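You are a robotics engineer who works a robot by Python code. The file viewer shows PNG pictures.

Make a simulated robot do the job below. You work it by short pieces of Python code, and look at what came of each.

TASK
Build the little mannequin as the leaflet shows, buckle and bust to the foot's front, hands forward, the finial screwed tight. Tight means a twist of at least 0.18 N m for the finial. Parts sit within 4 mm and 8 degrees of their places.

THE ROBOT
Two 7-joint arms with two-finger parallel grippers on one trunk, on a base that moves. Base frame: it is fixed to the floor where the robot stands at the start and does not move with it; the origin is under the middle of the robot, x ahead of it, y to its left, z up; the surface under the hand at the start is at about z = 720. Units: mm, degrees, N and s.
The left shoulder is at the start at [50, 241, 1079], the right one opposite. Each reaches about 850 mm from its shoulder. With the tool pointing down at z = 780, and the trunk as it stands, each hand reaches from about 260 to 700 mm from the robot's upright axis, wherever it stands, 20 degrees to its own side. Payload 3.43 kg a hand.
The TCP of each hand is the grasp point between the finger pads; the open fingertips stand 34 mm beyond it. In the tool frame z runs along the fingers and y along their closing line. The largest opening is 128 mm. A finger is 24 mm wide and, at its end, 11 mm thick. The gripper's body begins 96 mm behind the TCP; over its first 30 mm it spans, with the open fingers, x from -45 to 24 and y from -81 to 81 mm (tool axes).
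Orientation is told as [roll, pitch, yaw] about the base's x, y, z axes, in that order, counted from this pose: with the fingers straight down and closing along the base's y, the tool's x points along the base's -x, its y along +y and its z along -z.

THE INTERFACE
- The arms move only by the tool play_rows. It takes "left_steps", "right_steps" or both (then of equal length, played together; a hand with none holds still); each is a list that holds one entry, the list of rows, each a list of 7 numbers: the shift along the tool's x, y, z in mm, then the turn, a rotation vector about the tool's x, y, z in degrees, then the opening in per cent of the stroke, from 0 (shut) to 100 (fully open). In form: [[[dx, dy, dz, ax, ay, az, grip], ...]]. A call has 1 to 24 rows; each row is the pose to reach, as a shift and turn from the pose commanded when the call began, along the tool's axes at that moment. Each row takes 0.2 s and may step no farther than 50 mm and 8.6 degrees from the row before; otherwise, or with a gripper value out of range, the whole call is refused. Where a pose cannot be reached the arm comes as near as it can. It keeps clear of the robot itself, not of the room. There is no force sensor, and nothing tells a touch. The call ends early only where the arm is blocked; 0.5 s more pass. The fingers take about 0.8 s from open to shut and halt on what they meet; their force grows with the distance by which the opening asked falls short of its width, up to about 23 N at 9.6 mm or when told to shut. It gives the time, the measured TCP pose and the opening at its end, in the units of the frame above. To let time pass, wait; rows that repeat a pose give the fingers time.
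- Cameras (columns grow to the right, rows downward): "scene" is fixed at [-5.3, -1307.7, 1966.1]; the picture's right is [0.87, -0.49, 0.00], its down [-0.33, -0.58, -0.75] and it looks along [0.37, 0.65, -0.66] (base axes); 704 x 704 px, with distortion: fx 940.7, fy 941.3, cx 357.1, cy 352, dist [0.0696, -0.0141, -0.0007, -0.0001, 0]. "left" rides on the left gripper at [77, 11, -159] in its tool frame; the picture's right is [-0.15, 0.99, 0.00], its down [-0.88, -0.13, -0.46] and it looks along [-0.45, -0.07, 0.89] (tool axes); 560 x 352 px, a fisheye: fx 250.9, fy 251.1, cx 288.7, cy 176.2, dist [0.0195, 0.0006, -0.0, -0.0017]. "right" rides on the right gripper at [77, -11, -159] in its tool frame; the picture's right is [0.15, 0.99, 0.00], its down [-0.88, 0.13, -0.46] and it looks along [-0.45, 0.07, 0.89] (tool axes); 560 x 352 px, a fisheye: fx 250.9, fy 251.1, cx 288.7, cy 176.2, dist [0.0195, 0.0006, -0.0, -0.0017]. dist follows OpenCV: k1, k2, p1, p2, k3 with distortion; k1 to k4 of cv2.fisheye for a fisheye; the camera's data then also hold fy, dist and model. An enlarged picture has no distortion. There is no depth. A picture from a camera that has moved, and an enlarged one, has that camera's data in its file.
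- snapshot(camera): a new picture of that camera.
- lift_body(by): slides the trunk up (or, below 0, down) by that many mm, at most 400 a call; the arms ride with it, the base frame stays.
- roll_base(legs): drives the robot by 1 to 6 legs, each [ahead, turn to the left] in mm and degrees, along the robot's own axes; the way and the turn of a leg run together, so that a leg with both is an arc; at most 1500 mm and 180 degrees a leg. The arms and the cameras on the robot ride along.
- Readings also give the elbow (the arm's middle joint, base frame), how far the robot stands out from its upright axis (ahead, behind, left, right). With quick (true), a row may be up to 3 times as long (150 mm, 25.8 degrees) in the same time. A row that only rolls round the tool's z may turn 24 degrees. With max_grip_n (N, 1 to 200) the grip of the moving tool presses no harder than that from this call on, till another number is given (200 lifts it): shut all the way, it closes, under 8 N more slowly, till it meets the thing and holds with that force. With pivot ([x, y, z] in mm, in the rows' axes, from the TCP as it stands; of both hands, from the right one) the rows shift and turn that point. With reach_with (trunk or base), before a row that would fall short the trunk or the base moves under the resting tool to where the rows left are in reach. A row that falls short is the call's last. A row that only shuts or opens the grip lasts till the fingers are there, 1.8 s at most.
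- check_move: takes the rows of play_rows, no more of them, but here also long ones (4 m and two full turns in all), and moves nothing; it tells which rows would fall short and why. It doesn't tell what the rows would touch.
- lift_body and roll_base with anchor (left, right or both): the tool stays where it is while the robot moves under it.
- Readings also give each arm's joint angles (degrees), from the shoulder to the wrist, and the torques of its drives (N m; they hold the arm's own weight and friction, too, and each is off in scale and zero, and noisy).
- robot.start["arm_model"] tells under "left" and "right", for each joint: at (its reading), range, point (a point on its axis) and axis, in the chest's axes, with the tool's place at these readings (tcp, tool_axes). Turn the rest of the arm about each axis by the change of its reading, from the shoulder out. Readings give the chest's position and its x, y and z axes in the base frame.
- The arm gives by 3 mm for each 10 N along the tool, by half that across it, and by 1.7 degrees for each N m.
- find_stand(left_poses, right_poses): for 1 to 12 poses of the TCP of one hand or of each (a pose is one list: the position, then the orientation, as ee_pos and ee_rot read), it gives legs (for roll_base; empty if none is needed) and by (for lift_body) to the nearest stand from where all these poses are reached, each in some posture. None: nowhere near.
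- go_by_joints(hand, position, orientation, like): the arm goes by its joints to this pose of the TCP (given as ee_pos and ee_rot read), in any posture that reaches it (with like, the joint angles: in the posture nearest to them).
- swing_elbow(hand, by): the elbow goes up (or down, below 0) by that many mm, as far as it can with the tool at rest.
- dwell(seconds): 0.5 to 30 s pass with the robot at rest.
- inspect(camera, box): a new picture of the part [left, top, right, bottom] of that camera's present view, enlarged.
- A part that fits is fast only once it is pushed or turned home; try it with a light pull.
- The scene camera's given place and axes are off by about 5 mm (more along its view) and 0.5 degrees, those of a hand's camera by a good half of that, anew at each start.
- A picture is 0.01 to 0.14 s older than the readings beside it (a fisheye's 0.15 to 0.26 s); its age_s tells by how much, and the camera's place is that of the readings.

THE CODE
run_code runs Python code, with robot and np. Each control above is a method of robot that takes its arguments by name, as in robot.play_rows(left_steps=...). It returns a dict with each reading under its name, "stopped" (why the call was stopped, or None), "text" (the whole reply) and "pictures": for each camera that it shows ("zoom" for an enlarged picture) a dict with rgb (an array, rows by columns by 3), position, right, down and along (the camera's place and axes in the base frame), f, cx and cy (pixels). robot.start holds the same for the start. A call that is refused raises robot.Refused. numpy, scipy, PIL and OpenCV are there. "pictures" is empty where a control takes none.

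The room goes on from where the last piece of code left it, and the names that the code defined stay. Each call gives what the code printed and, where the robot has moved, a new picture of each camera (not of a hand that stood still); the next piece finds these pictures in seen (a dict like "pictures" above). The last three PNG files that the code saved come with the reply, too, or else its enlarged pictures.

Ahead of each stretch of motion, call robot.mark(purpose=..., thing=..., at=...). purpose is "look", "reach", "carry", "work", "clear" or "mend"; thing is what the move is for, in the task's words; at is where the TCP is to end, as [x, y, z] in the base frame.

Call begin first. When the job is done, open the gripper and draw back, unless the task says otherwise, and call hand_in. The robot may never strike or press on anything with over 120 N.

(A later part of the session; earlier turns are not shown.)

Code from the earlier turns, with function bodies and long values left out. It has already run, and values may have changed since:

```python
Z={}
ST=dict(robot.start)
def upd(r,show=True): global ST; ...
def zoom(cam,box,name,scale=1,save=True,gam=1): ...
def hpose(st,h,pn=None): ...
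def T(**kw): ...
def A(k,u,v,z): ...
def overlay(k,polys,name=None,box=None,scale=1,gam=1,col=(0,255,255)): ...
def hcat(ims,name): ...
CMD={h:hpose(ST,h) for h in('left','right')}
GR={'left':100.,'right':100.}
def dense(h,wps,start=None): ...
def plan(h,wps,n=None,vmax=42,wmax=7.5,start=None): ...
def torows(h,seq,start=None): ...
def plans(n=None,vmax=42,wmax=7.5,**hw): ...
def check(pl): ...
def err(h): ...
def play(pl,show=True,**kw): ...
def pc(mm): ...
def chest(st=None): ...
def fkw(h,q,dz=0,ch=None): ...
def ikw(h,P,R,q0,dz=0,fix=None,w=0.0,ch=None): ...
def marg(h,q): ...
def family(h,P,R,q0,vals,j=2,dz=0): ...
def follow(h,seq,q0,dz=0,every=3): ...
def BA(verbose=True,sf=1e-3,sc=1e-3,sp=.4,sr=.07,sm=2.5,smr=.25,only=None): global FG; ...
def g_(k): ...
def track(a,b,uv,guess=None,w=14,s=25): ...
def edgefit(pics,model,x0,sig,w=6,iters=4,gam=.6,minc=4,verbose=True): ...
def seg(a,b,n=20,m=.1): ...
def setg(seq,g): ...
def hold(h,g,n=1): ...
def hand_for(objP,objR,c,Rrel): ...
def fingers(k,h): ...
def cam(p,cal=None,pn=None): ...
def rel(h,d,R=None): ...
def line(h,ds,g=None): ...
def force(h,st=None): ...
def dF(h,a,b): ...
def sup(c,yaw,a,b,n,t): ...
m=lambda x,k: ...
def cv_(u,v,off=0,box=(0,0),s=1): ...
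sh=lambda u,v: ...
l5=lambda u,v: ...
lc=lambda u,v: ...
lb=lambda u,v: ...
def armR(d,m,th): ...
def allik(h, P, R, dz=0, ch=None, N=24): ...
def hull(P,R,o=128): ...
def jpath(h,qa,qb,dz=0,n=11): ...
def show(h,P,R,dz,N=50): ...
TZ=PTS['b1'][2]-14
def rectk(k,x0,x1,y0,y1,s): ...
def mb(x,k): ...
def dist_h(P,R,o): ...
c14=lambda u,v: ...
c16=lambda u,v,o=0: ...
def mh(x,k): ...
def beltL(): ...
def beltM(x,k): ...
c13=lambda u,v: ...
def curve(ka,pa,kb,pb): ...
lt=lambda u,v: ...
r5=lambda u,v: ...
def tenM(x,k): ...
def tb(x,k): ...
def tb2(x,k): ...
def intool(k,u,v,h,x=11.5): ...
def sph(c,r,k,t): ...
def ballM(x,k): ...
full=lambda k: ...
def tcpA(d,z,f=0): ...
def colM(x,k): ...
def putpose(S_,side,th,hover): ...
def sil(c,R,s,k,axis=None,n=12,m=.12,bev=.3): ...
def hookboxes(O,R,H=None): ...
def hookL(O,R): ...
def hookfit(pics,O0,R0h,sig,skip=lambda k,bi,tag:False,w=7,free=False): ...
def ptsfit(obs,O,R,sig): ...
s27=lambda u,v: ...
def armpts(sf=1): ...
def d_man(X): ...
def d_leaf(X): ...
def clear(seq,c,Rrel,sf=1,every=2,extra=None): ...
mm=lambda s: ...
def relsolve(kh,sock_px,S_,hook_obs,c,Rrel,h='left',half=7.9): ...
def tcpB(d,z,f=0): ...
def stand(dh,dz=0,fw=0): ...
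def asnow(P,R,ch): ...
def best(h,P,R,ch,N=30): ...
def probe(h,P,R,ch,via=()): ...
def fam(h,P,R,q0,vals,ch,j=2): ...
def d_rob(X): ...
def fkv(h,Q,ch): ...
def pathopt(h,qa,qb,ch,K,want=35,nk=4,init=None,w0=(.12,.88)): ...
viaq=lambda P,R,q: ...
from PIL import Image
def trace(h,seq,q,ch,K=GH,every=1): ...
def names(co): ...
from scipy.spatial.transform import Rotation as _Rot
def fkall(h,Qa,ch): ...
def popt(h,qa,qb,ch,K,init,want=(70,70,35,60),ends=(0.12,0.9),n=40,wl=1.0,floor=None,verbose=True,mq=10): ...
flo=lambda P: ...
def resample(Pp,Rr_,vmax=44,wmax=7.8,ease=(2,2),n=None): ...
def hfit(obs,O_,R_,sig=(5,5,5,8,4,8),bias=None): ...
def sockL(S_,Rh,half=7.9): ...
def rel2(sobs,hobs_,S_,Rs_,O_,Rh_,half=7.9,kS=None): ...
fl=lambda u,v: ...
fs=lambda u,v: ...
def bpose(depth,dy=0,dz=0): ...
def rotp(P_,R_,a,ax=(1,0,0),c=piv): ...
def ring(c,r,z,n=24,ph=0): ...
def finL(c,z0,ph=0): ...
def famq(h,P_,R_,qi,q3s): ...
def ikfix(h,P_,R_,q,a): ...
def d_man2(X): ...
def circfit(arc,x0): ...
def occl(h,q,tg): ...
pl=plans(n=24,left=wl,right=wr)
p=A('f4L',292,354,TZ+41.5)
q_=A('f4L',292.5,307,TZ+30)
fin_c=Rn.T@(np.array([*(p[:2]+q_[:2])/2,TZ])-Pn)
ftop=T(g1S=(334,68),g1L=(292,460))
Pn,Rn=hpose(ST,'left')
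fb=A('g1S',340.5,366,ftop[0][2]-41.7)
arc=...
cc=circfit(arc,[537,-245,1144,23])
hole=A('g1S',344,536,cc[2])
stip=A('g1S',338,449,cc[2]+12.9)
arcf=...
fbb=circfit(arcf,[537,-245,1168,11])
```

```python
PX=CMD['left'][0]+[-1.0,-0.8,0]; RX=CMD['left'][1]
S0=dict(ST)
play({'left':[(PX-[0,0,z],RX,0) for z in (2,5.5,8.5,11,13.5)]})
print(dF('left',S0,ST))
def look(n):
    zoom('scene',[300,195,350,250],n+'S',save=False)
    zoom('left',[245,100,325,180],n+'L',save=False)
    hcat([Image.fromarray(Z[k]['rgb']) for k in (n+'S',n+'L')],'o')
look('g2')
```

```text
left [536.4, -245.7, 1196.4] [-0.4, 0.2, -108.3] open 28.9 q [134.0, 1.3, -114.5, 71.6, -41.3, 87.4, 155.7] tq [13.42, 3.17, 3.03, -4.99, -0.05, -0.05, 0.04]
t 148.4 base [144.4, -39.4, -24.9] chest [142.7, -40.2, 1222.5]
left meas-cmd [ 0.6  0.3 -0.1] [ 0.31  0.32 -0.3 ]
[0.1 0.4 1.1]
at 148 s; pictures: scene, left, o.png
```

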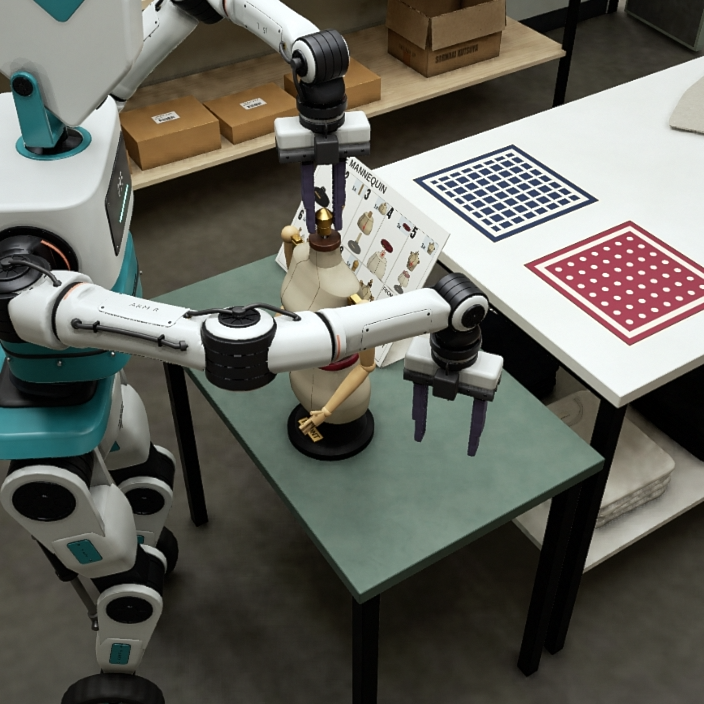

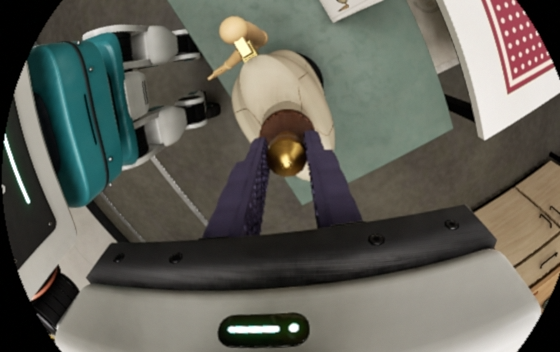

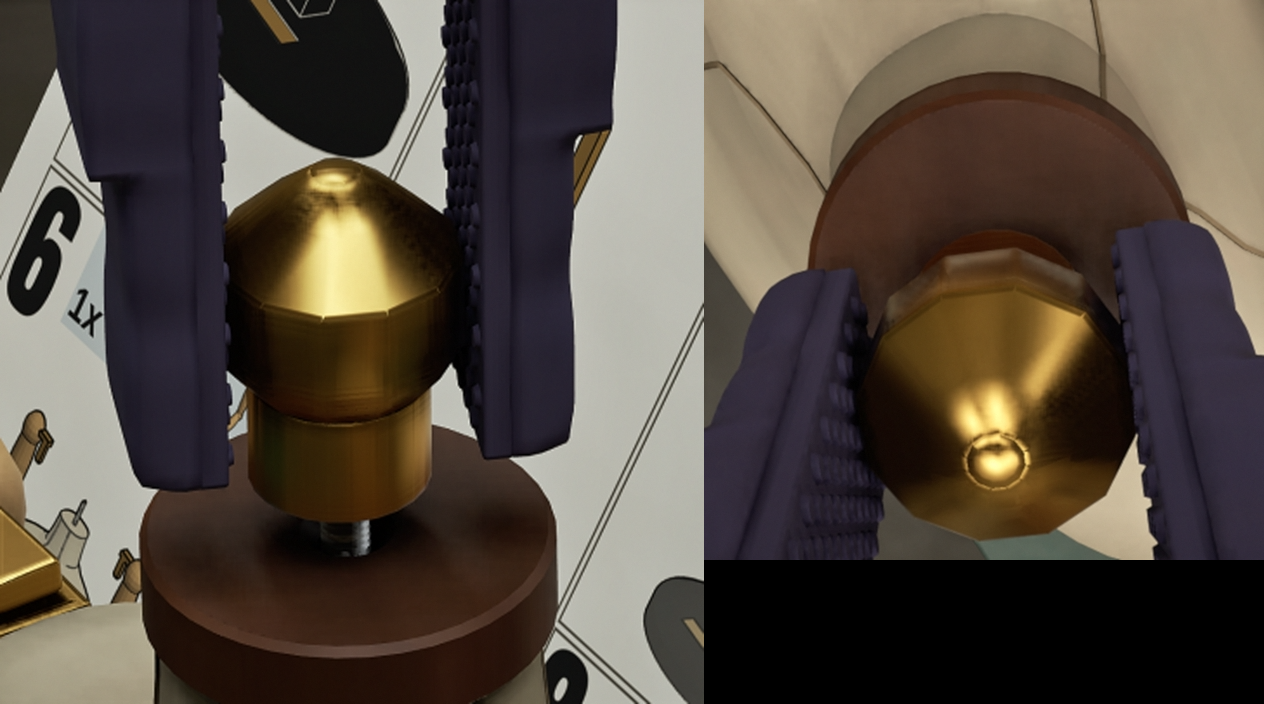

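```python
play({'left':[(PX-[0,0,z],RX,0) for z in (15,16.2)]})
print(dF('left',S0,ST))
look('g3')
```

```text
left [536.5, -245.7, 1193.7] [-0.4, 0.2, -108.3] open 28.9 q [133.9, 1.4, -114.6, 72.0, -41.4, 87.0, 155.9] tq [12.39, 3.19, 3.19, -5.18, -0.03, -0.06, 0.0]
t 149.1 base [144.4, -39.4, -24.9] chest [142.7, -40.2, 1222.5]
left meas-cmd [ 0.7  0.3 -0.1] [ 0.31  0.32 -0.3 ]
[0.1 0.5 2. ]
at 149 s; pictures: scene, o.png
```

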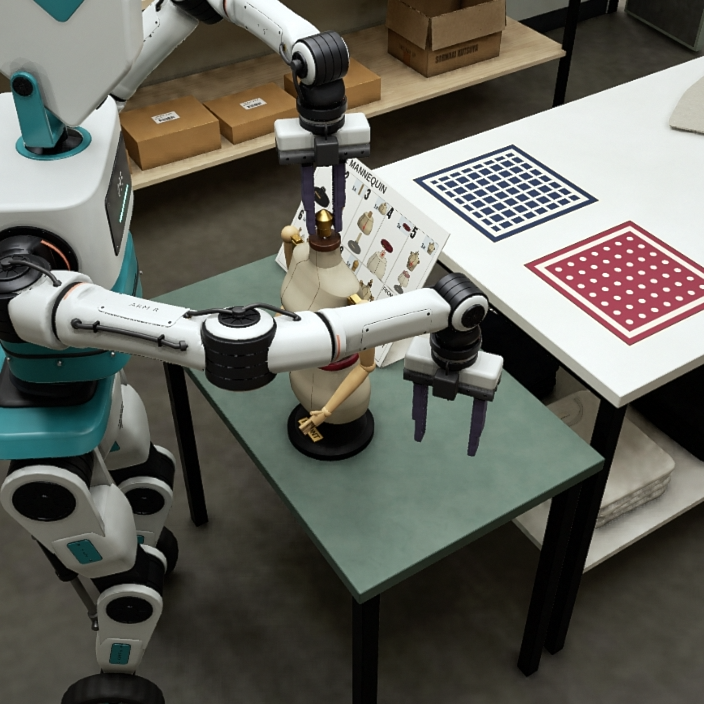

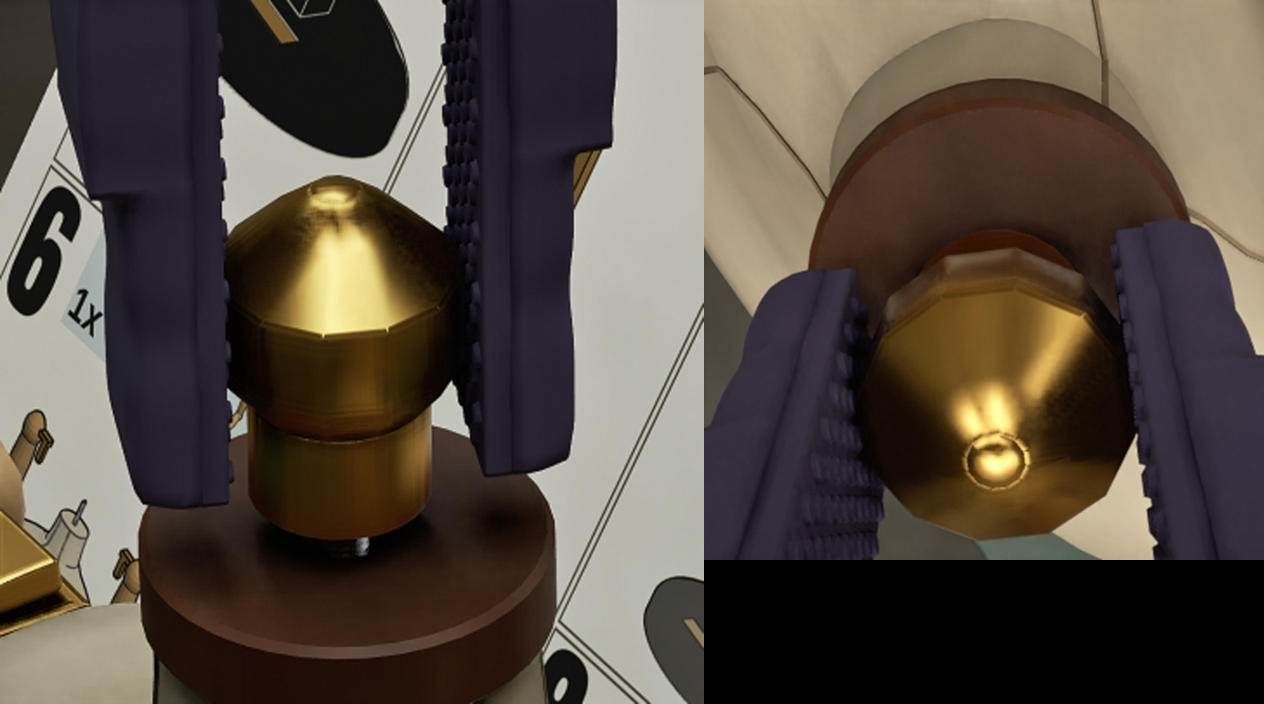

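```python
play({'left':[(PX-[0,0,z],RX,0) for z in (17.7,19.0)]})
print(dF('left',S0,ST))
look('g4')
```

```text
left [537.9, -245.7, 1190.6] [-0.1, 0.3, -108.2] open 28.9 q [133.8, 1.4, -114.8, 72.4, -41.6, 86.5, 156.1] tq [12.86, 2.1, 2.92, -5.36, 0.15, 0.25, 0.0]
t 149.8 base [144.4, -39.4, -24.9] chest [142.8, -40.2, 1222.5]
left meas-cmd [ 2.1  0.3 -0.4] [ 0.32  0.   -0.2 ]
[ 1.  -0.6  1.7]
at 150 s; pictures: scene, o.png
```

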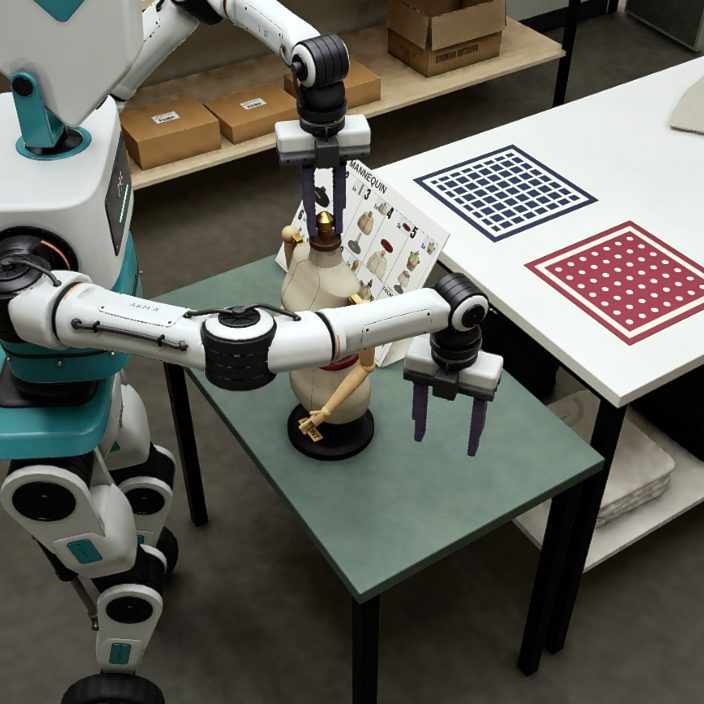

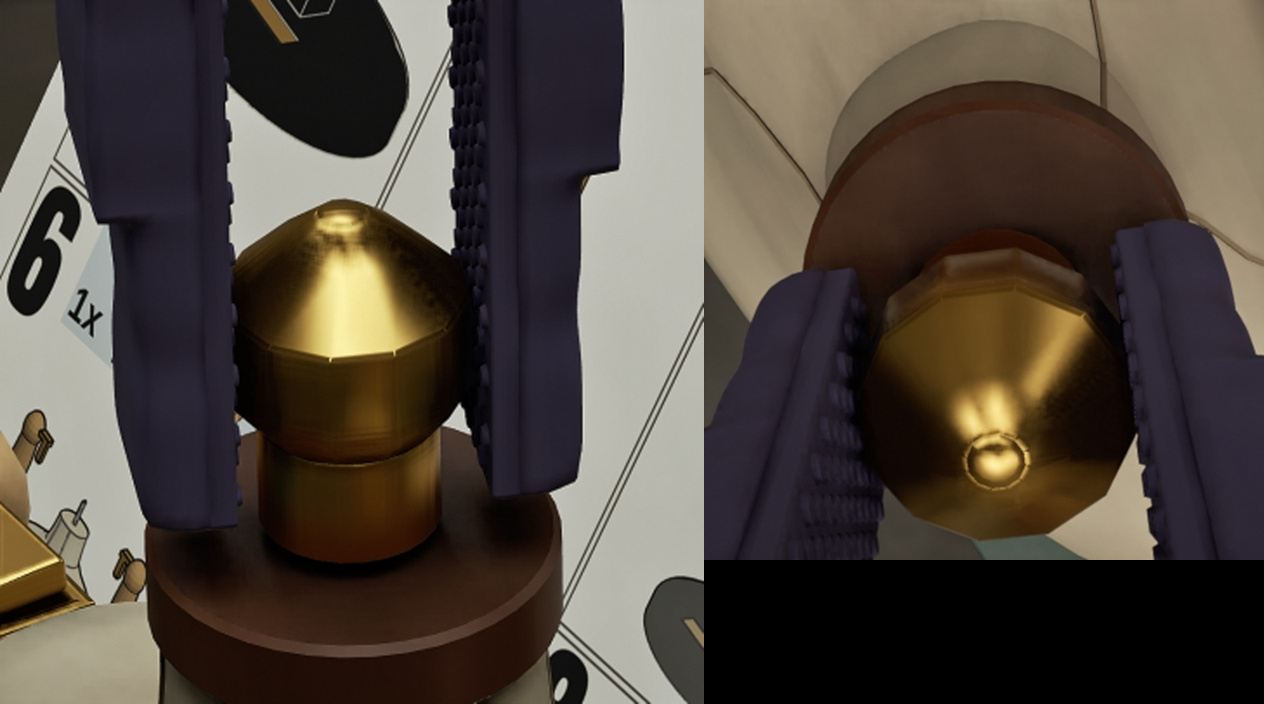

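```python
play({'left':[(PX-[0.3,0,z],RX,0) for z in (20.3,21.5)]})
print(dF('left',S0,ST))
look('g5')
```

```text
left [536.1, -246.3, 1190.0] [0.0, 0.3, -108.2] open 28.9 q [133.8, 1.5, -114.8, 72.7, -41.7, 86.3, 156.2] tq [11.35, 1.28, 2.69, -4.35, 0.19, 0.16, -0.02]
t 150.6 base [144.4, -39.4, -24.9] chest [142.5, -40.1, 1222.6]
left meas-cmd [ 0.6 -0.3  1.5] [ 0.29 -0.09 -0.2 ]
[ 1.3 -0.2  5.3]
at 151 s; pictures: scene, o.png
```

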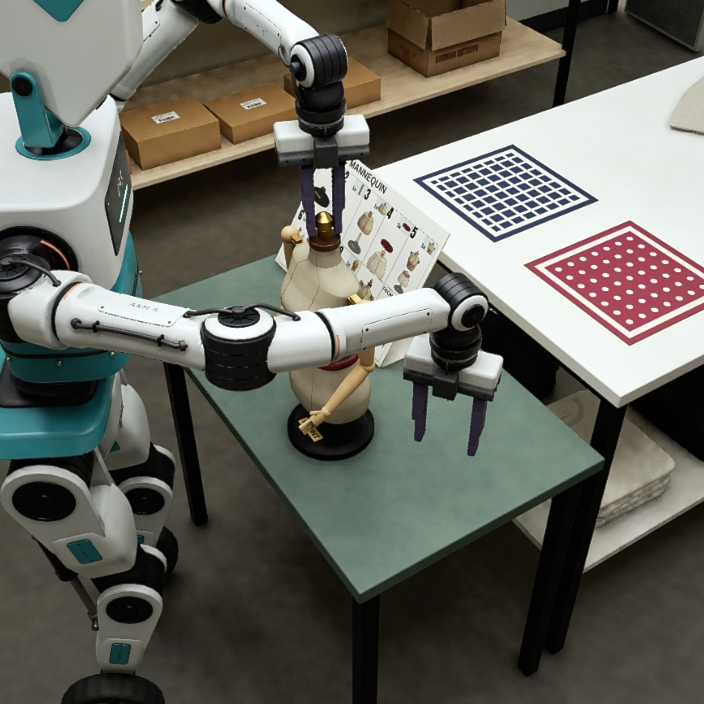

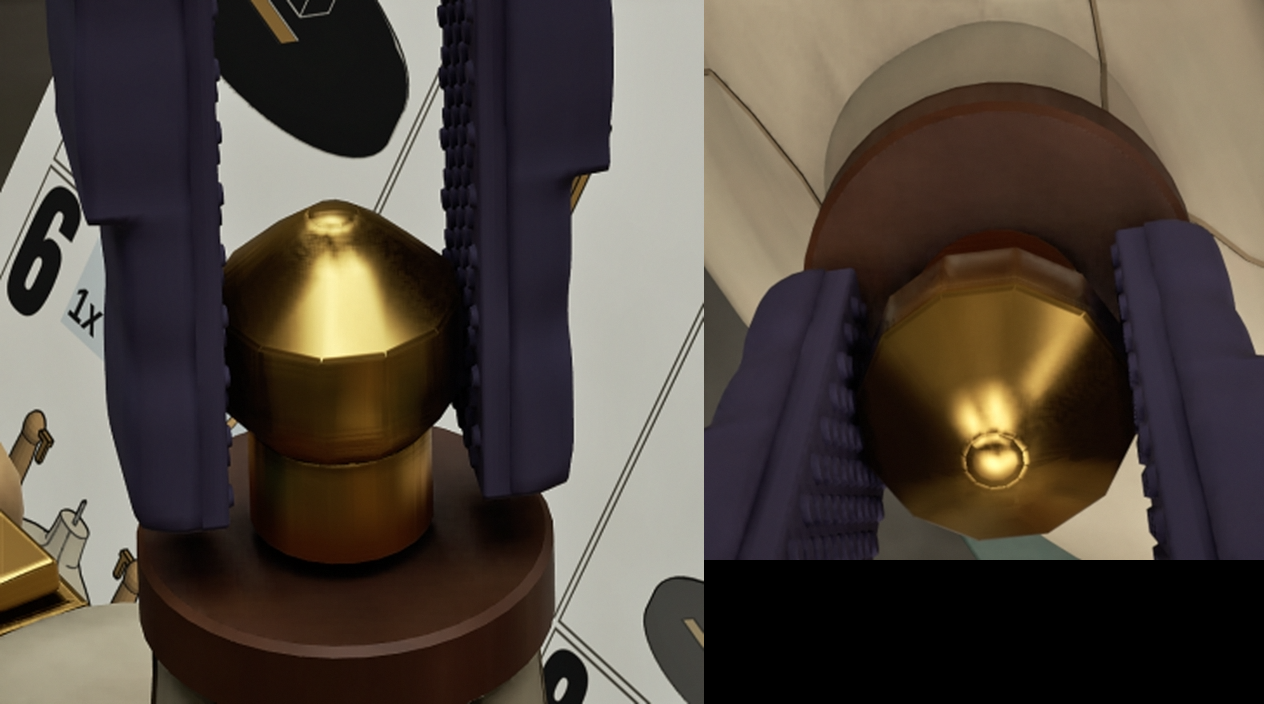

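```python
def roll(deg,step=20,dz=0,g=None,h='left',show=True,rows_only=False,**kw):
    n=int(np.ceil(abs(deg)/step-1e-9)); g=GR[h] if g is None else g
    rows=[[0,0,dz*(i+1)/n,0,0,deg*(i+1)/n,g] for i in range(n)]
    r=robot.play_rows(**{h+'_steps':[rows]},**kw)
    P_,R_=CMD[h]; CMD[h]=(P_+R_[:,2]*dz,R_@_Rot.from_rotvec([0,0,np.radians(deg)]).as_matrix()); GR[h]=g
    upd(r,show)
    if r['stopped']: print('STOPPED',r['stopped'])
    return r
robot.mark(purpose='work',thing='finial: screw it on',at=[536,-246,1186])
roll(160,20,dz=0.4)
print(err('left'),dF('left',S0,ST))
look('g6')
```

```text
left [536.6, -246.1, 1189.5] [0.0, -0.3, 92.0] open 28.9 q [118.2, 5.2, -91.5, 72.7, -63.2, 99.3, 6.4] tq [12.04, 1.04, 3.69, -3.13, 0.16, 0.09, -0.04]
right [580.4, -540.0, 969.9] [0.1, 0.1, -140.0] open 70.3 q [94.0, 29.2, -102.7, 55.1, -81.0, 83.1, -40.2] tq [17.35, -0.93, 7.42, -1.16, 0.02, 0.04, 0.02]
t 152.8 base [144.4, -39.4, -24.9] chest [141.6, -40.1, 1223.5]
(array([ 1.1, -0.1,  1.4]), array([ 0.3 ,  0.01, -0.  ])) [ 2.2 -0.1  3.6]
at 153 s; pictures: scene, left, o.png
```

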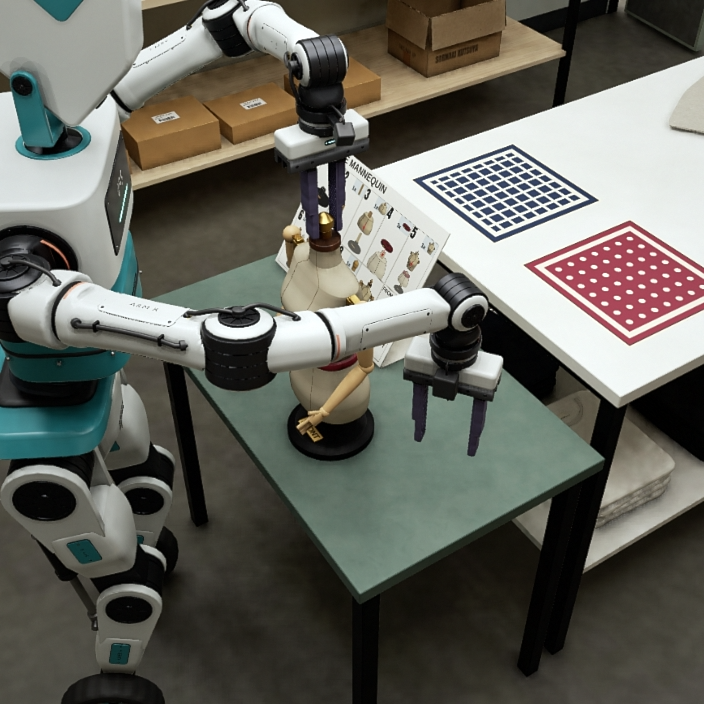

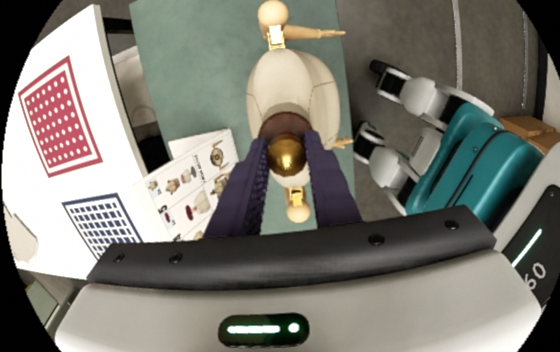

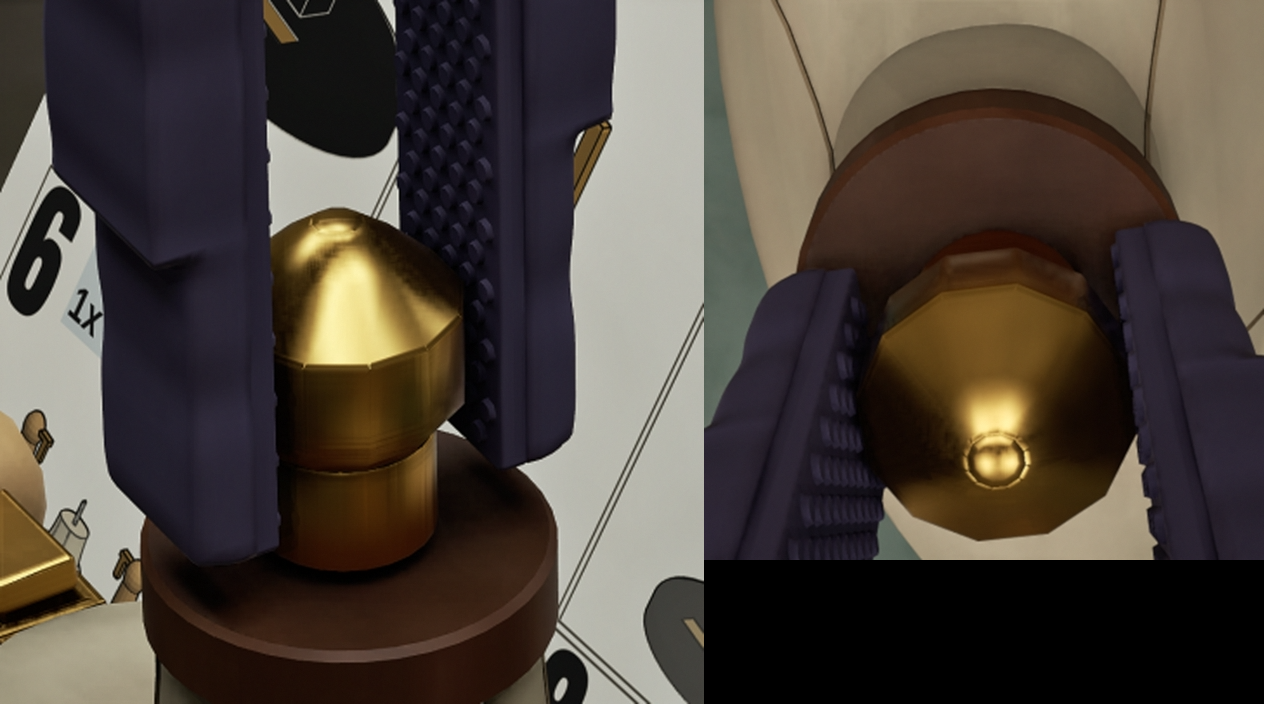

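```python
print(ST["left joints allow a turn about the tool's z of"])
rows=[[0,0,0.6*(i+1)/8,0,0,20*(i+1),0] for i in range(8)]
rr=robot.check_move(left_steps=[rows]); print(rr['text'])
if 'every row is in reach' in rr['text']:
    roll(160,20,dz=0.6)
    print(err('left'),dF('left',S0,ST))
    look('g7')
```

```text
[180.0, -190.0]
every row is in reach
left [536.7, -245.1, 1188.4] [0.2, 0.2, -68.1] open 28.9 q [111.5, 4.7, -81.4, 72.8, -72.0, 105.8, -150.8] tq [12.45, 0.85, 3.72, -1.89, 0.08, -0.35, -0.07]
right [580.3, -539.8, 970.0] [0.1, 0.1, -140.0] open 70.3 q [94.1, 29.3, -102.7, 55.2, -80.9, 83.2, -40.2] tq [16.98, -0.19, 7.18, -1.08, -0.01, 0.02, -0.03]
t 155.0 base [144.4, -39.4, -24.9] chest [142.4, -39.1, 1221.9]
(array([1.2, 0.9, 0.9]), array([ 0.26, -0.11, -0.1 ])) [2.5 1.6 3.2]
at 155 s; pictures: scene, left, o.png
```

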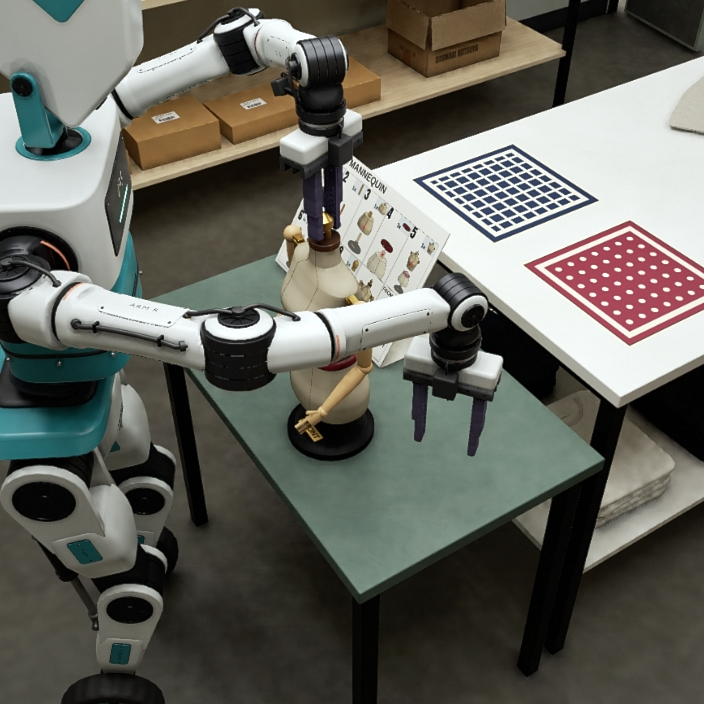

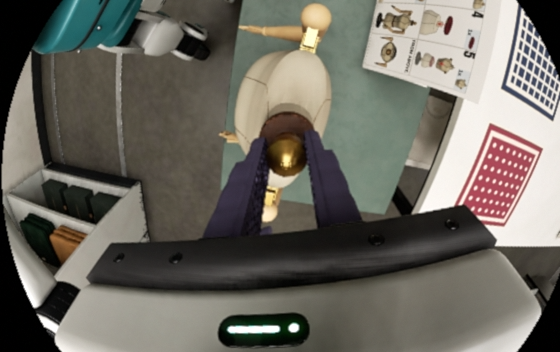

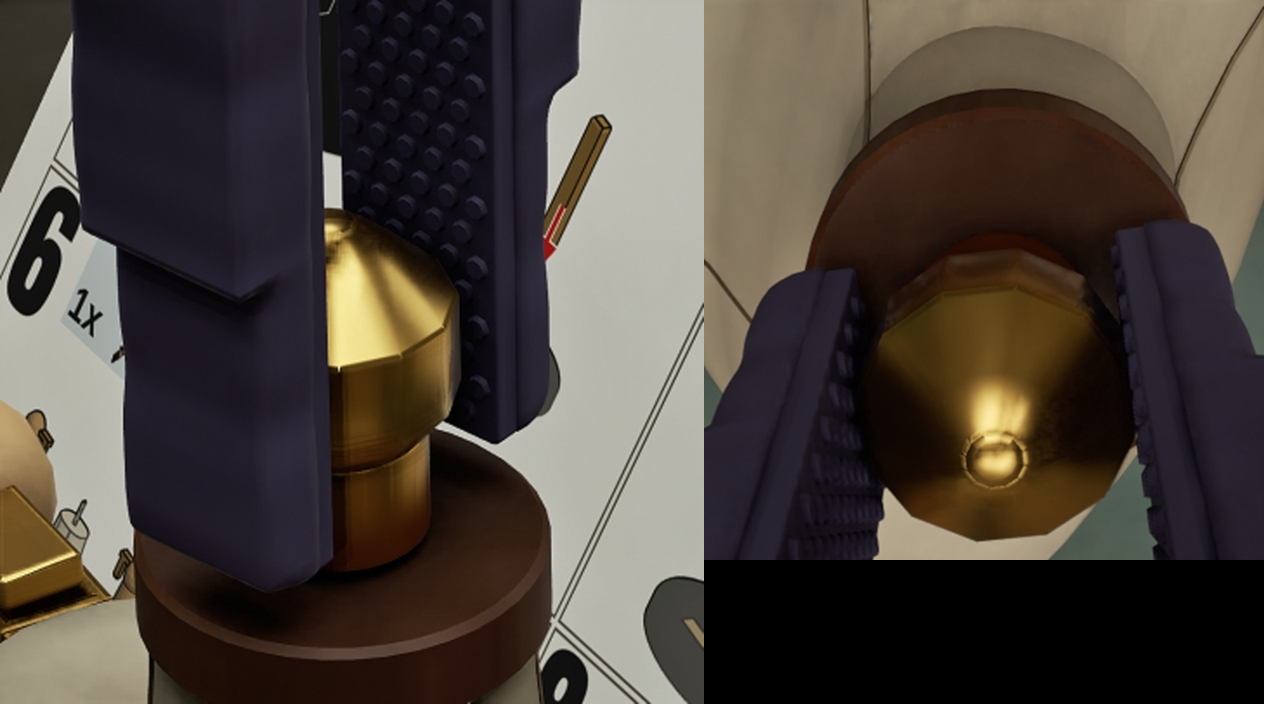

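```python
print(ST["left joints allow a turn about the tool's z of"])
def rewind(deg,op=43,shift=(0,0,0)):
    n=int(np.ceil(deg/23.7)); g=pc(op); s=np.array(shift,float)
    rows=[[0,0,0,0,0,0,g]]+[[*(s*(i+1)/n),0,0,-deg*(i+1)/n,g] for i in range(n)]
    return rows
rows=rewind(330)
rr=robot.check_move(left_steps=[rows]); print(rr['text'])
if 'every row is in reach' in rr['text']:
    r=robot.play_rows(left_steps=[rows])
    P_,R_=CMD['left']; CMD['left']=(P_,R_@_Rot.from_rotvec([0,0,np.radians(-330)]).as_matrix()); GR['left']=pc(43)
    upd(r); print(r['stopped'],err('left'))
    look('g8')
```

```text
[20.0, -350.0]
every row is in reach
left [535.9, -246.0, 1186.8] [0.1, -0.2, -98.0] open 42.9 q [143.7, -4.6, -130.9, 73.4, -24.4, 78.9, 156.4] tq [12.03, 3.11, 1.75, -5.72, 0.05, 0.14, 0.03]
right [580.4, -539.9, 969.7] [0.1, 0.1, -140.0] open 70.3 q [94.1, 29.3, -102.7, 55.1, -80.9, 83.2, -40.2] tq [17.56, -0.31, 7.74, -0.81, 0.0, -0.03, 0.0]
t 158.8 base [144.4, -39.4, -24.9] chest [142.5, -39.3, 1222.0]
None (array([ 0.4,  0. , -0.7]), array([-0.21, -0.07,  0.  ]))
at 159 s; pictures: scene, left, o.png
```

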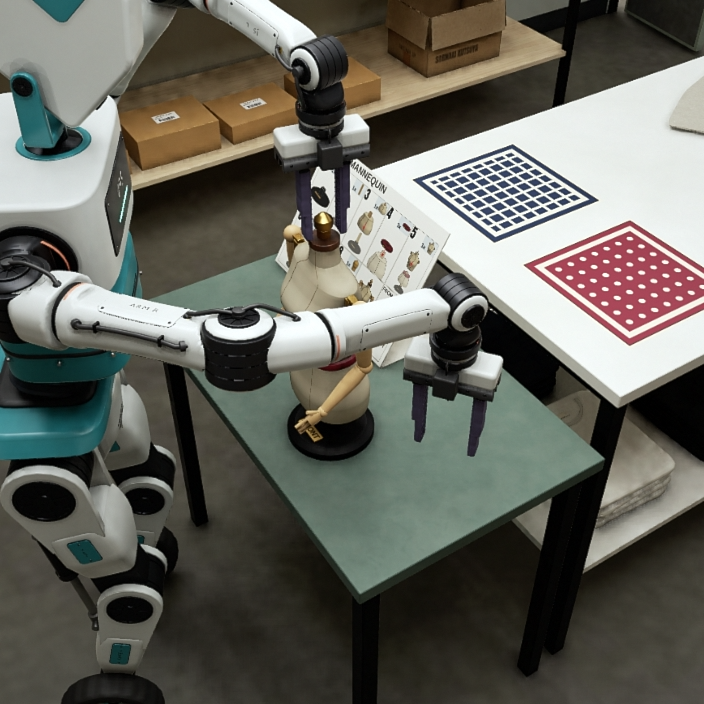

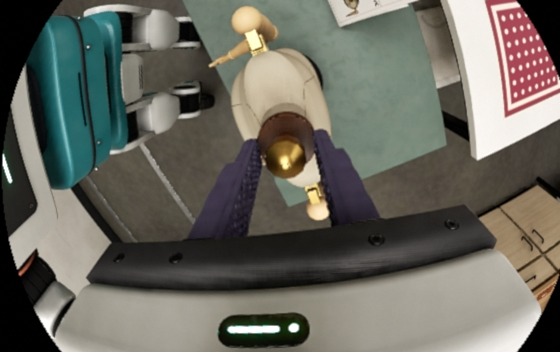

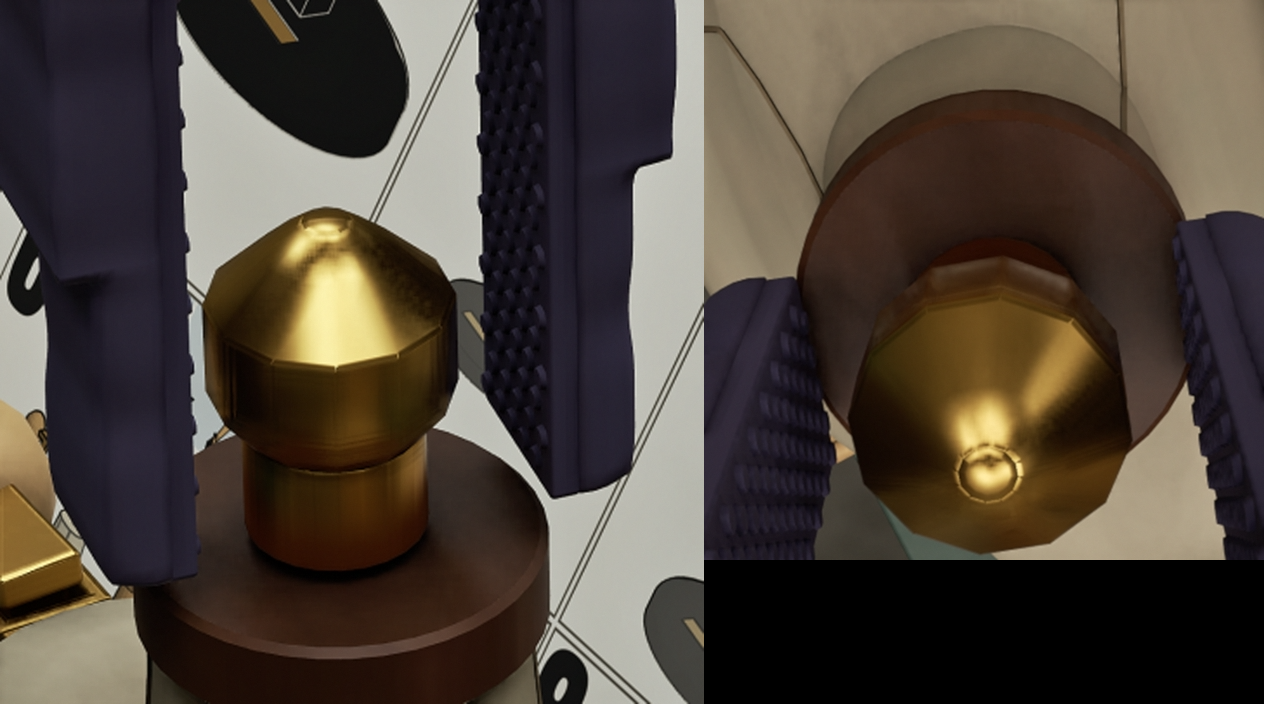

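```python
S1_=dict(ST)
rows=[[0,0,0,0,0,0,0]]+[[0,0,1.3*(i+1)/15,0,0,22*(i+1),0] for i in range(15)]
rr=robot.check_move(left_steps=[rows]); print(rr['text'])
if 'every row is in reach' in rr['text']:
    r=robot.play_rows(left_steps=[rows])
    P_,R_=CMD['left']; CMD['left']=(P_+R_[:,2]*1.3,R_@_Rot.from_rotvec([0,0,np.radians(330)]).as_matrix()); GR['left']=0
    upd(r); print(r['stopped'],err('left'))
    look('g9')
```

```text
every row is in reach
left [535.2, -245.5, 1185.7] [0.3, 0.1, -68.1] open 28.9 q [111.3, 4.9, -81.7, 73.5, -72.1, 105.4, -150.4] tq [13.78, 1.02, 4.7, -2.25, 0.1, -0.43, 0.0]
right [580.5, -540.0, 969.7] [0.1, 0.1, -140.0] open 70.3 q [94.1, 29.3, -102.7, 55.2, -81.0, 83.2, -40.2] tq [17.22, -0.55, 7.24, -1.12, 0.02, 0.01, 0.03]
t 162.9 base [144.4, -39.4, -24.9] chest [142.6, -39.3, 1222.0]
None (array([-0.3,  0.5, -0.5]), array([ 0.2 , -0.24, -0.1 ]))
at 163 s; pictures: scene, left, o.png
```

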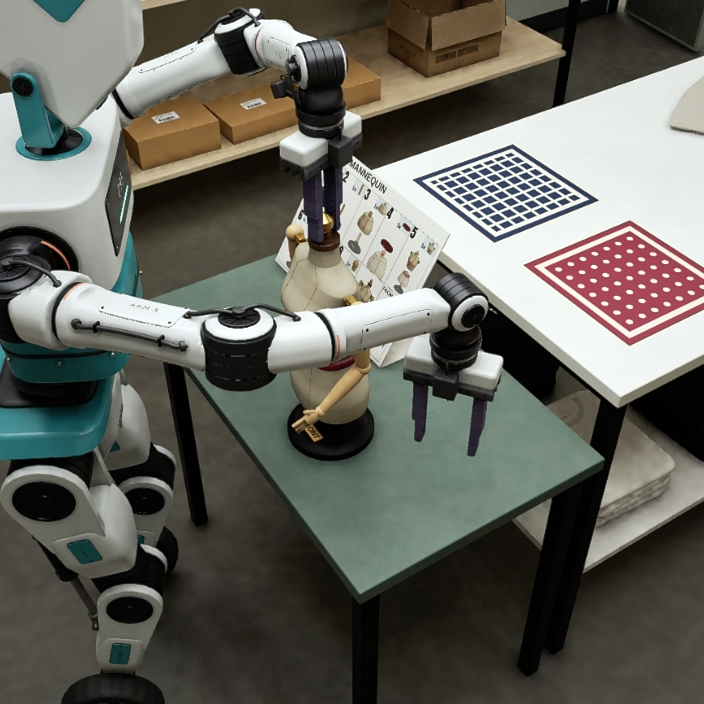

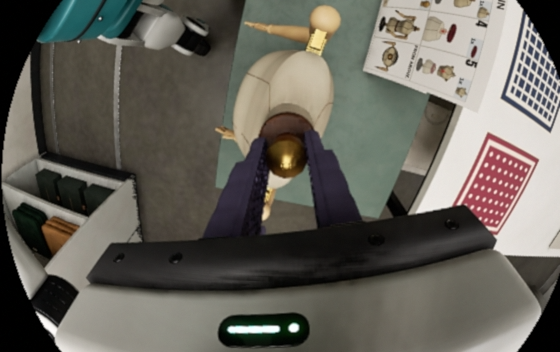

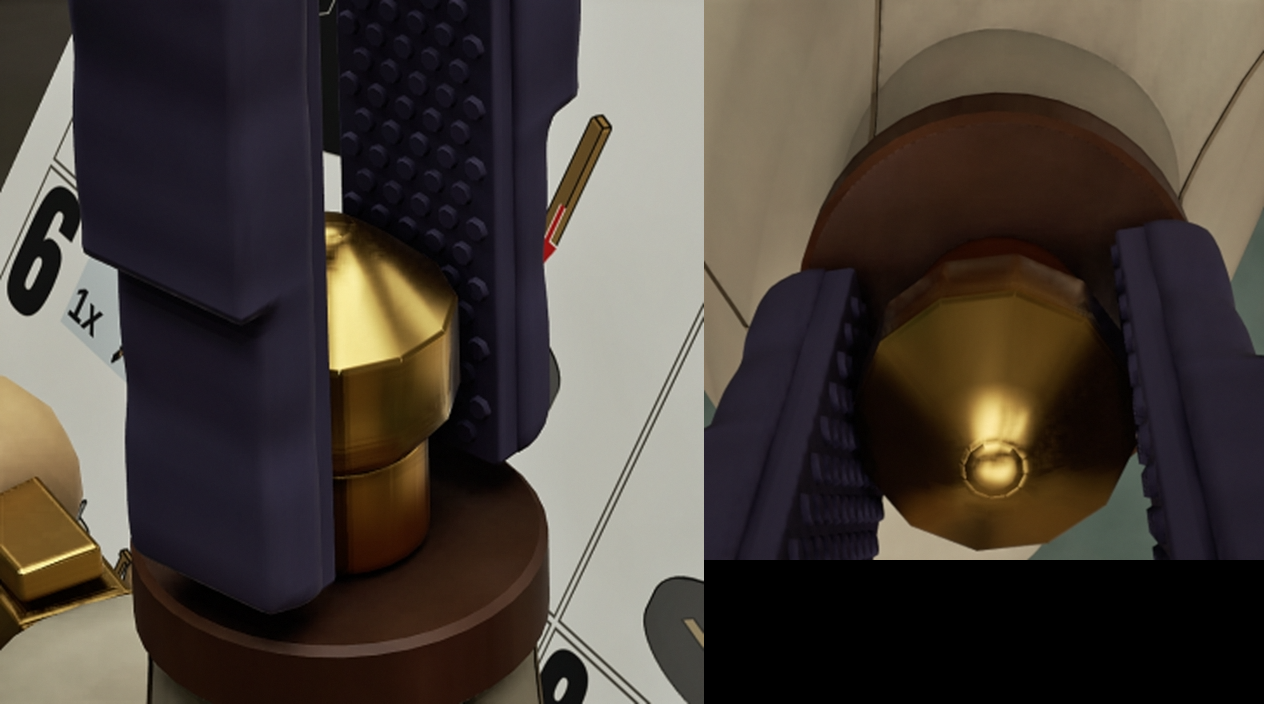

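```python
zoom('scene',[280,390,385,470],'foot1',save=False)
rows=rewind(330)
rr=robot.check_move(left_steps=[rows]); print(rr['text'])
if 'every row is in reach' in rr['text']:
    r=robot.play_rows(left_steps=[rows])
    P_,R_=CMD['left']; CMD['left']=(P_,R_@_Rot.from_rotvec([0,0,np.radians(-330)]).as_matrix()); GR['left']=pc(43)
    upd(r); print(r['stopped'],err('left'))
    hcat([Image.fromarray(Z[k]['rgb']) for k in ('foot0','foot1')],'o2')
    look('g10')
```

```text
every row is in reach
left [535.5, -246.0, 1185.3] [-0.2, 0.2, -97.9] open 42.9 q [145.0, -6.4, -134.0, 72.9, -20.8, 78.5, 154.2] tq [11.95, 3.25, 2.4, -6.12, -0.04, 0.05, 0.01]
right [580.3, -539.9, 969.8] [0.1, 0.1, -140.0] open 70.3 q [94.1, 29.3, -102.7, 55.1, -80.9, 83.2, -40.2] tq [17.34, -0.27, 7.25, -0.86, 0.03, -0.02, -0.04]
t 166.7 base [144.4, -39.4, -24.9] chest [142.5, -39.2, 1221.7]
None (array([ 0. ,  0. , -0.9]), array([0.23, 0.17, 0.1 ]))
at 167 s; pictures: scene, left, o2.png, o.png
```

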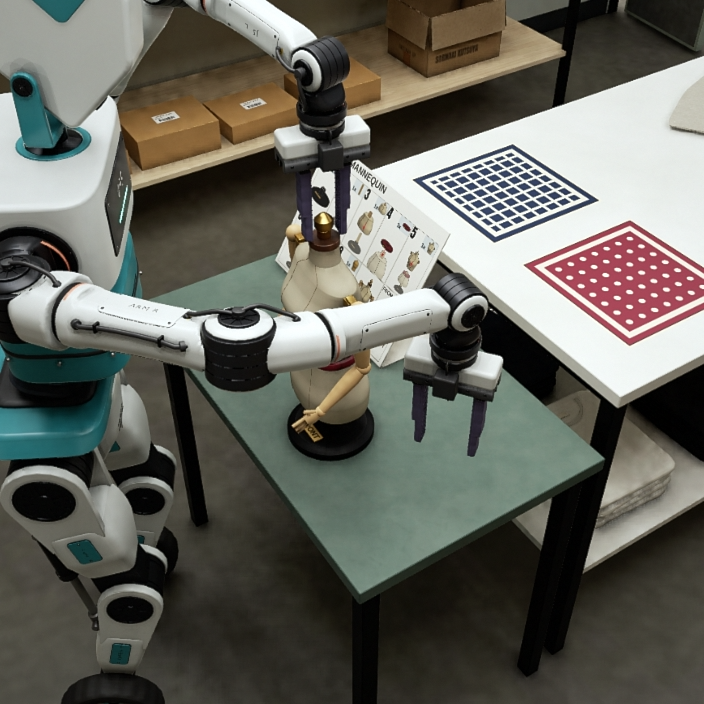

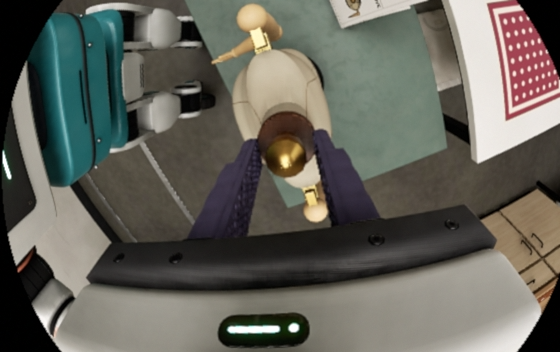

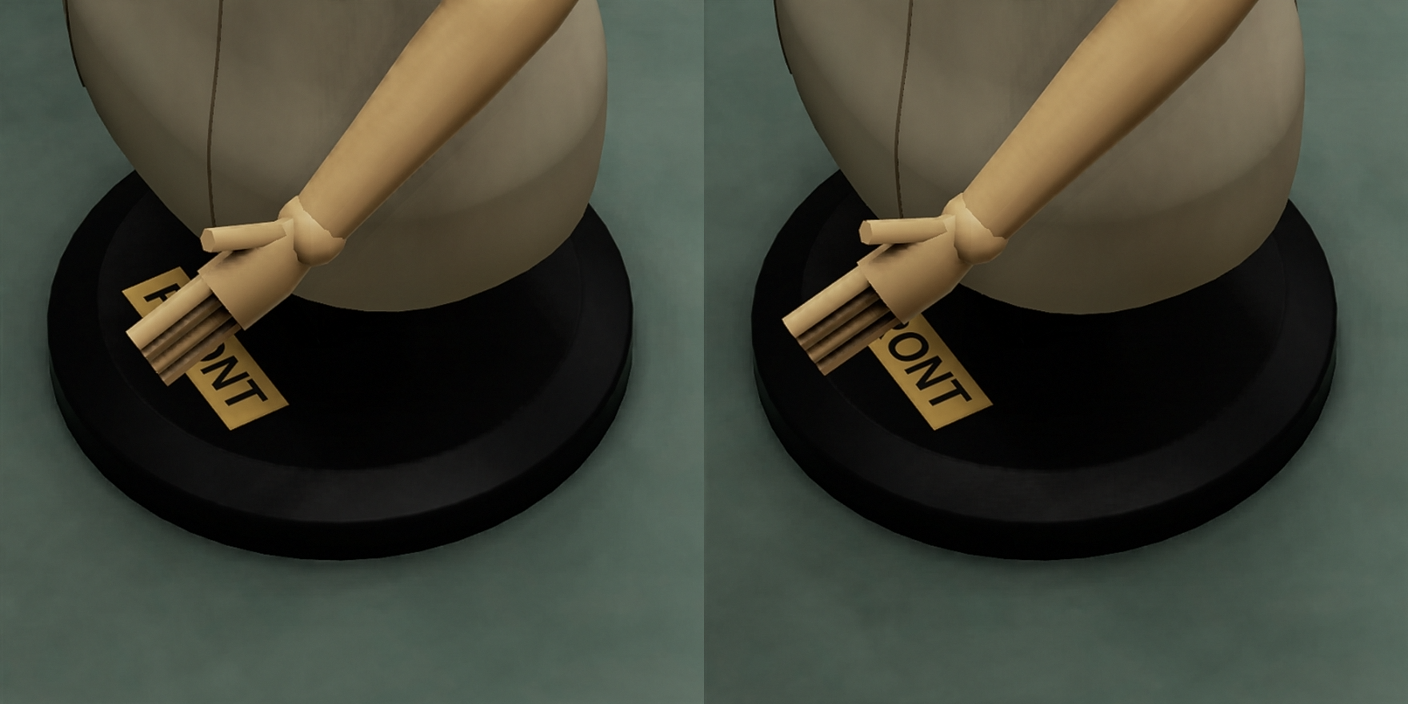

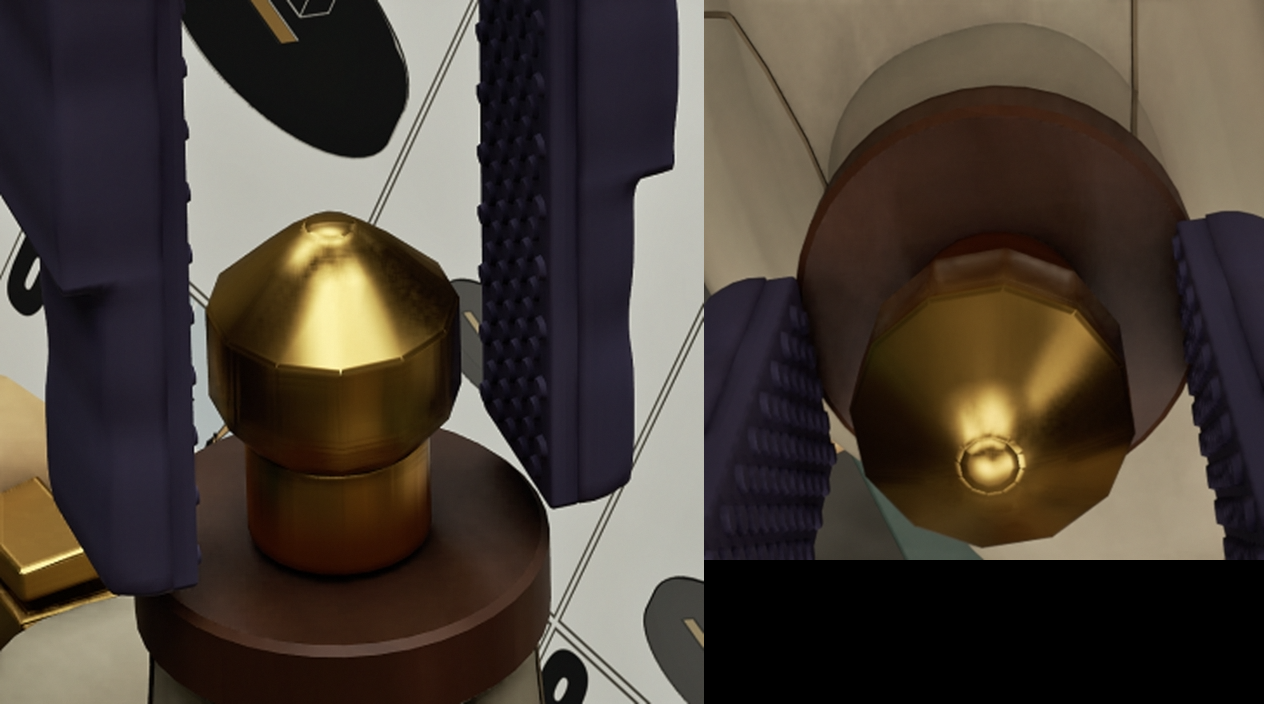

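```python
rows=[[0,0,0,0,0,0,0]]+[[0,0,1.6*(i+1)/7,0,0,22*(i+1),0] for i in range(7)]
r=robot.play_rows(left_steps=[rows])
P_,R_=CMD['left']; CMD['left']=(P_+R_[:,2]*1.6,R_@_Rot.from_rotvec([0,0,np.radians(154)]).as_matrix()); GR['left']=0
upd(r); print(r['stopped'],err('left'))
TQ=[(154,ST['left_joint torques'][6])]
look('g11')
```

```text
left [535.6, -246.3, 1184.8] [-0.2, -0.1, 108.0] open 28.8 q [127.4, 4.0, -105.4, 73.5, -51.2, 90.7, 17.6] tq [11.97, 2.1, 3.51, -4.07, 0.12, -0.43, 0.0]
right [580.3, -539.8, 969.8] [0.1, 0.1, -140.0] open 70.3 q [94.2, 29.3, -102.6, 55.2, -80.9, 83.3, -40.2] tq [17.76, -0.64, 7.42, -1.25, 0.01, 0.01, -0.04]
t 169.2 base [144.4, -39.4, -24.9] chest [141.8, -39.8, 1222.1]
None (array([ 0.1, -0.3,  0.2]), array([ 0.16, -0.16, -0.  ]))
at 169 s; pictures: scene, left, o.png
```

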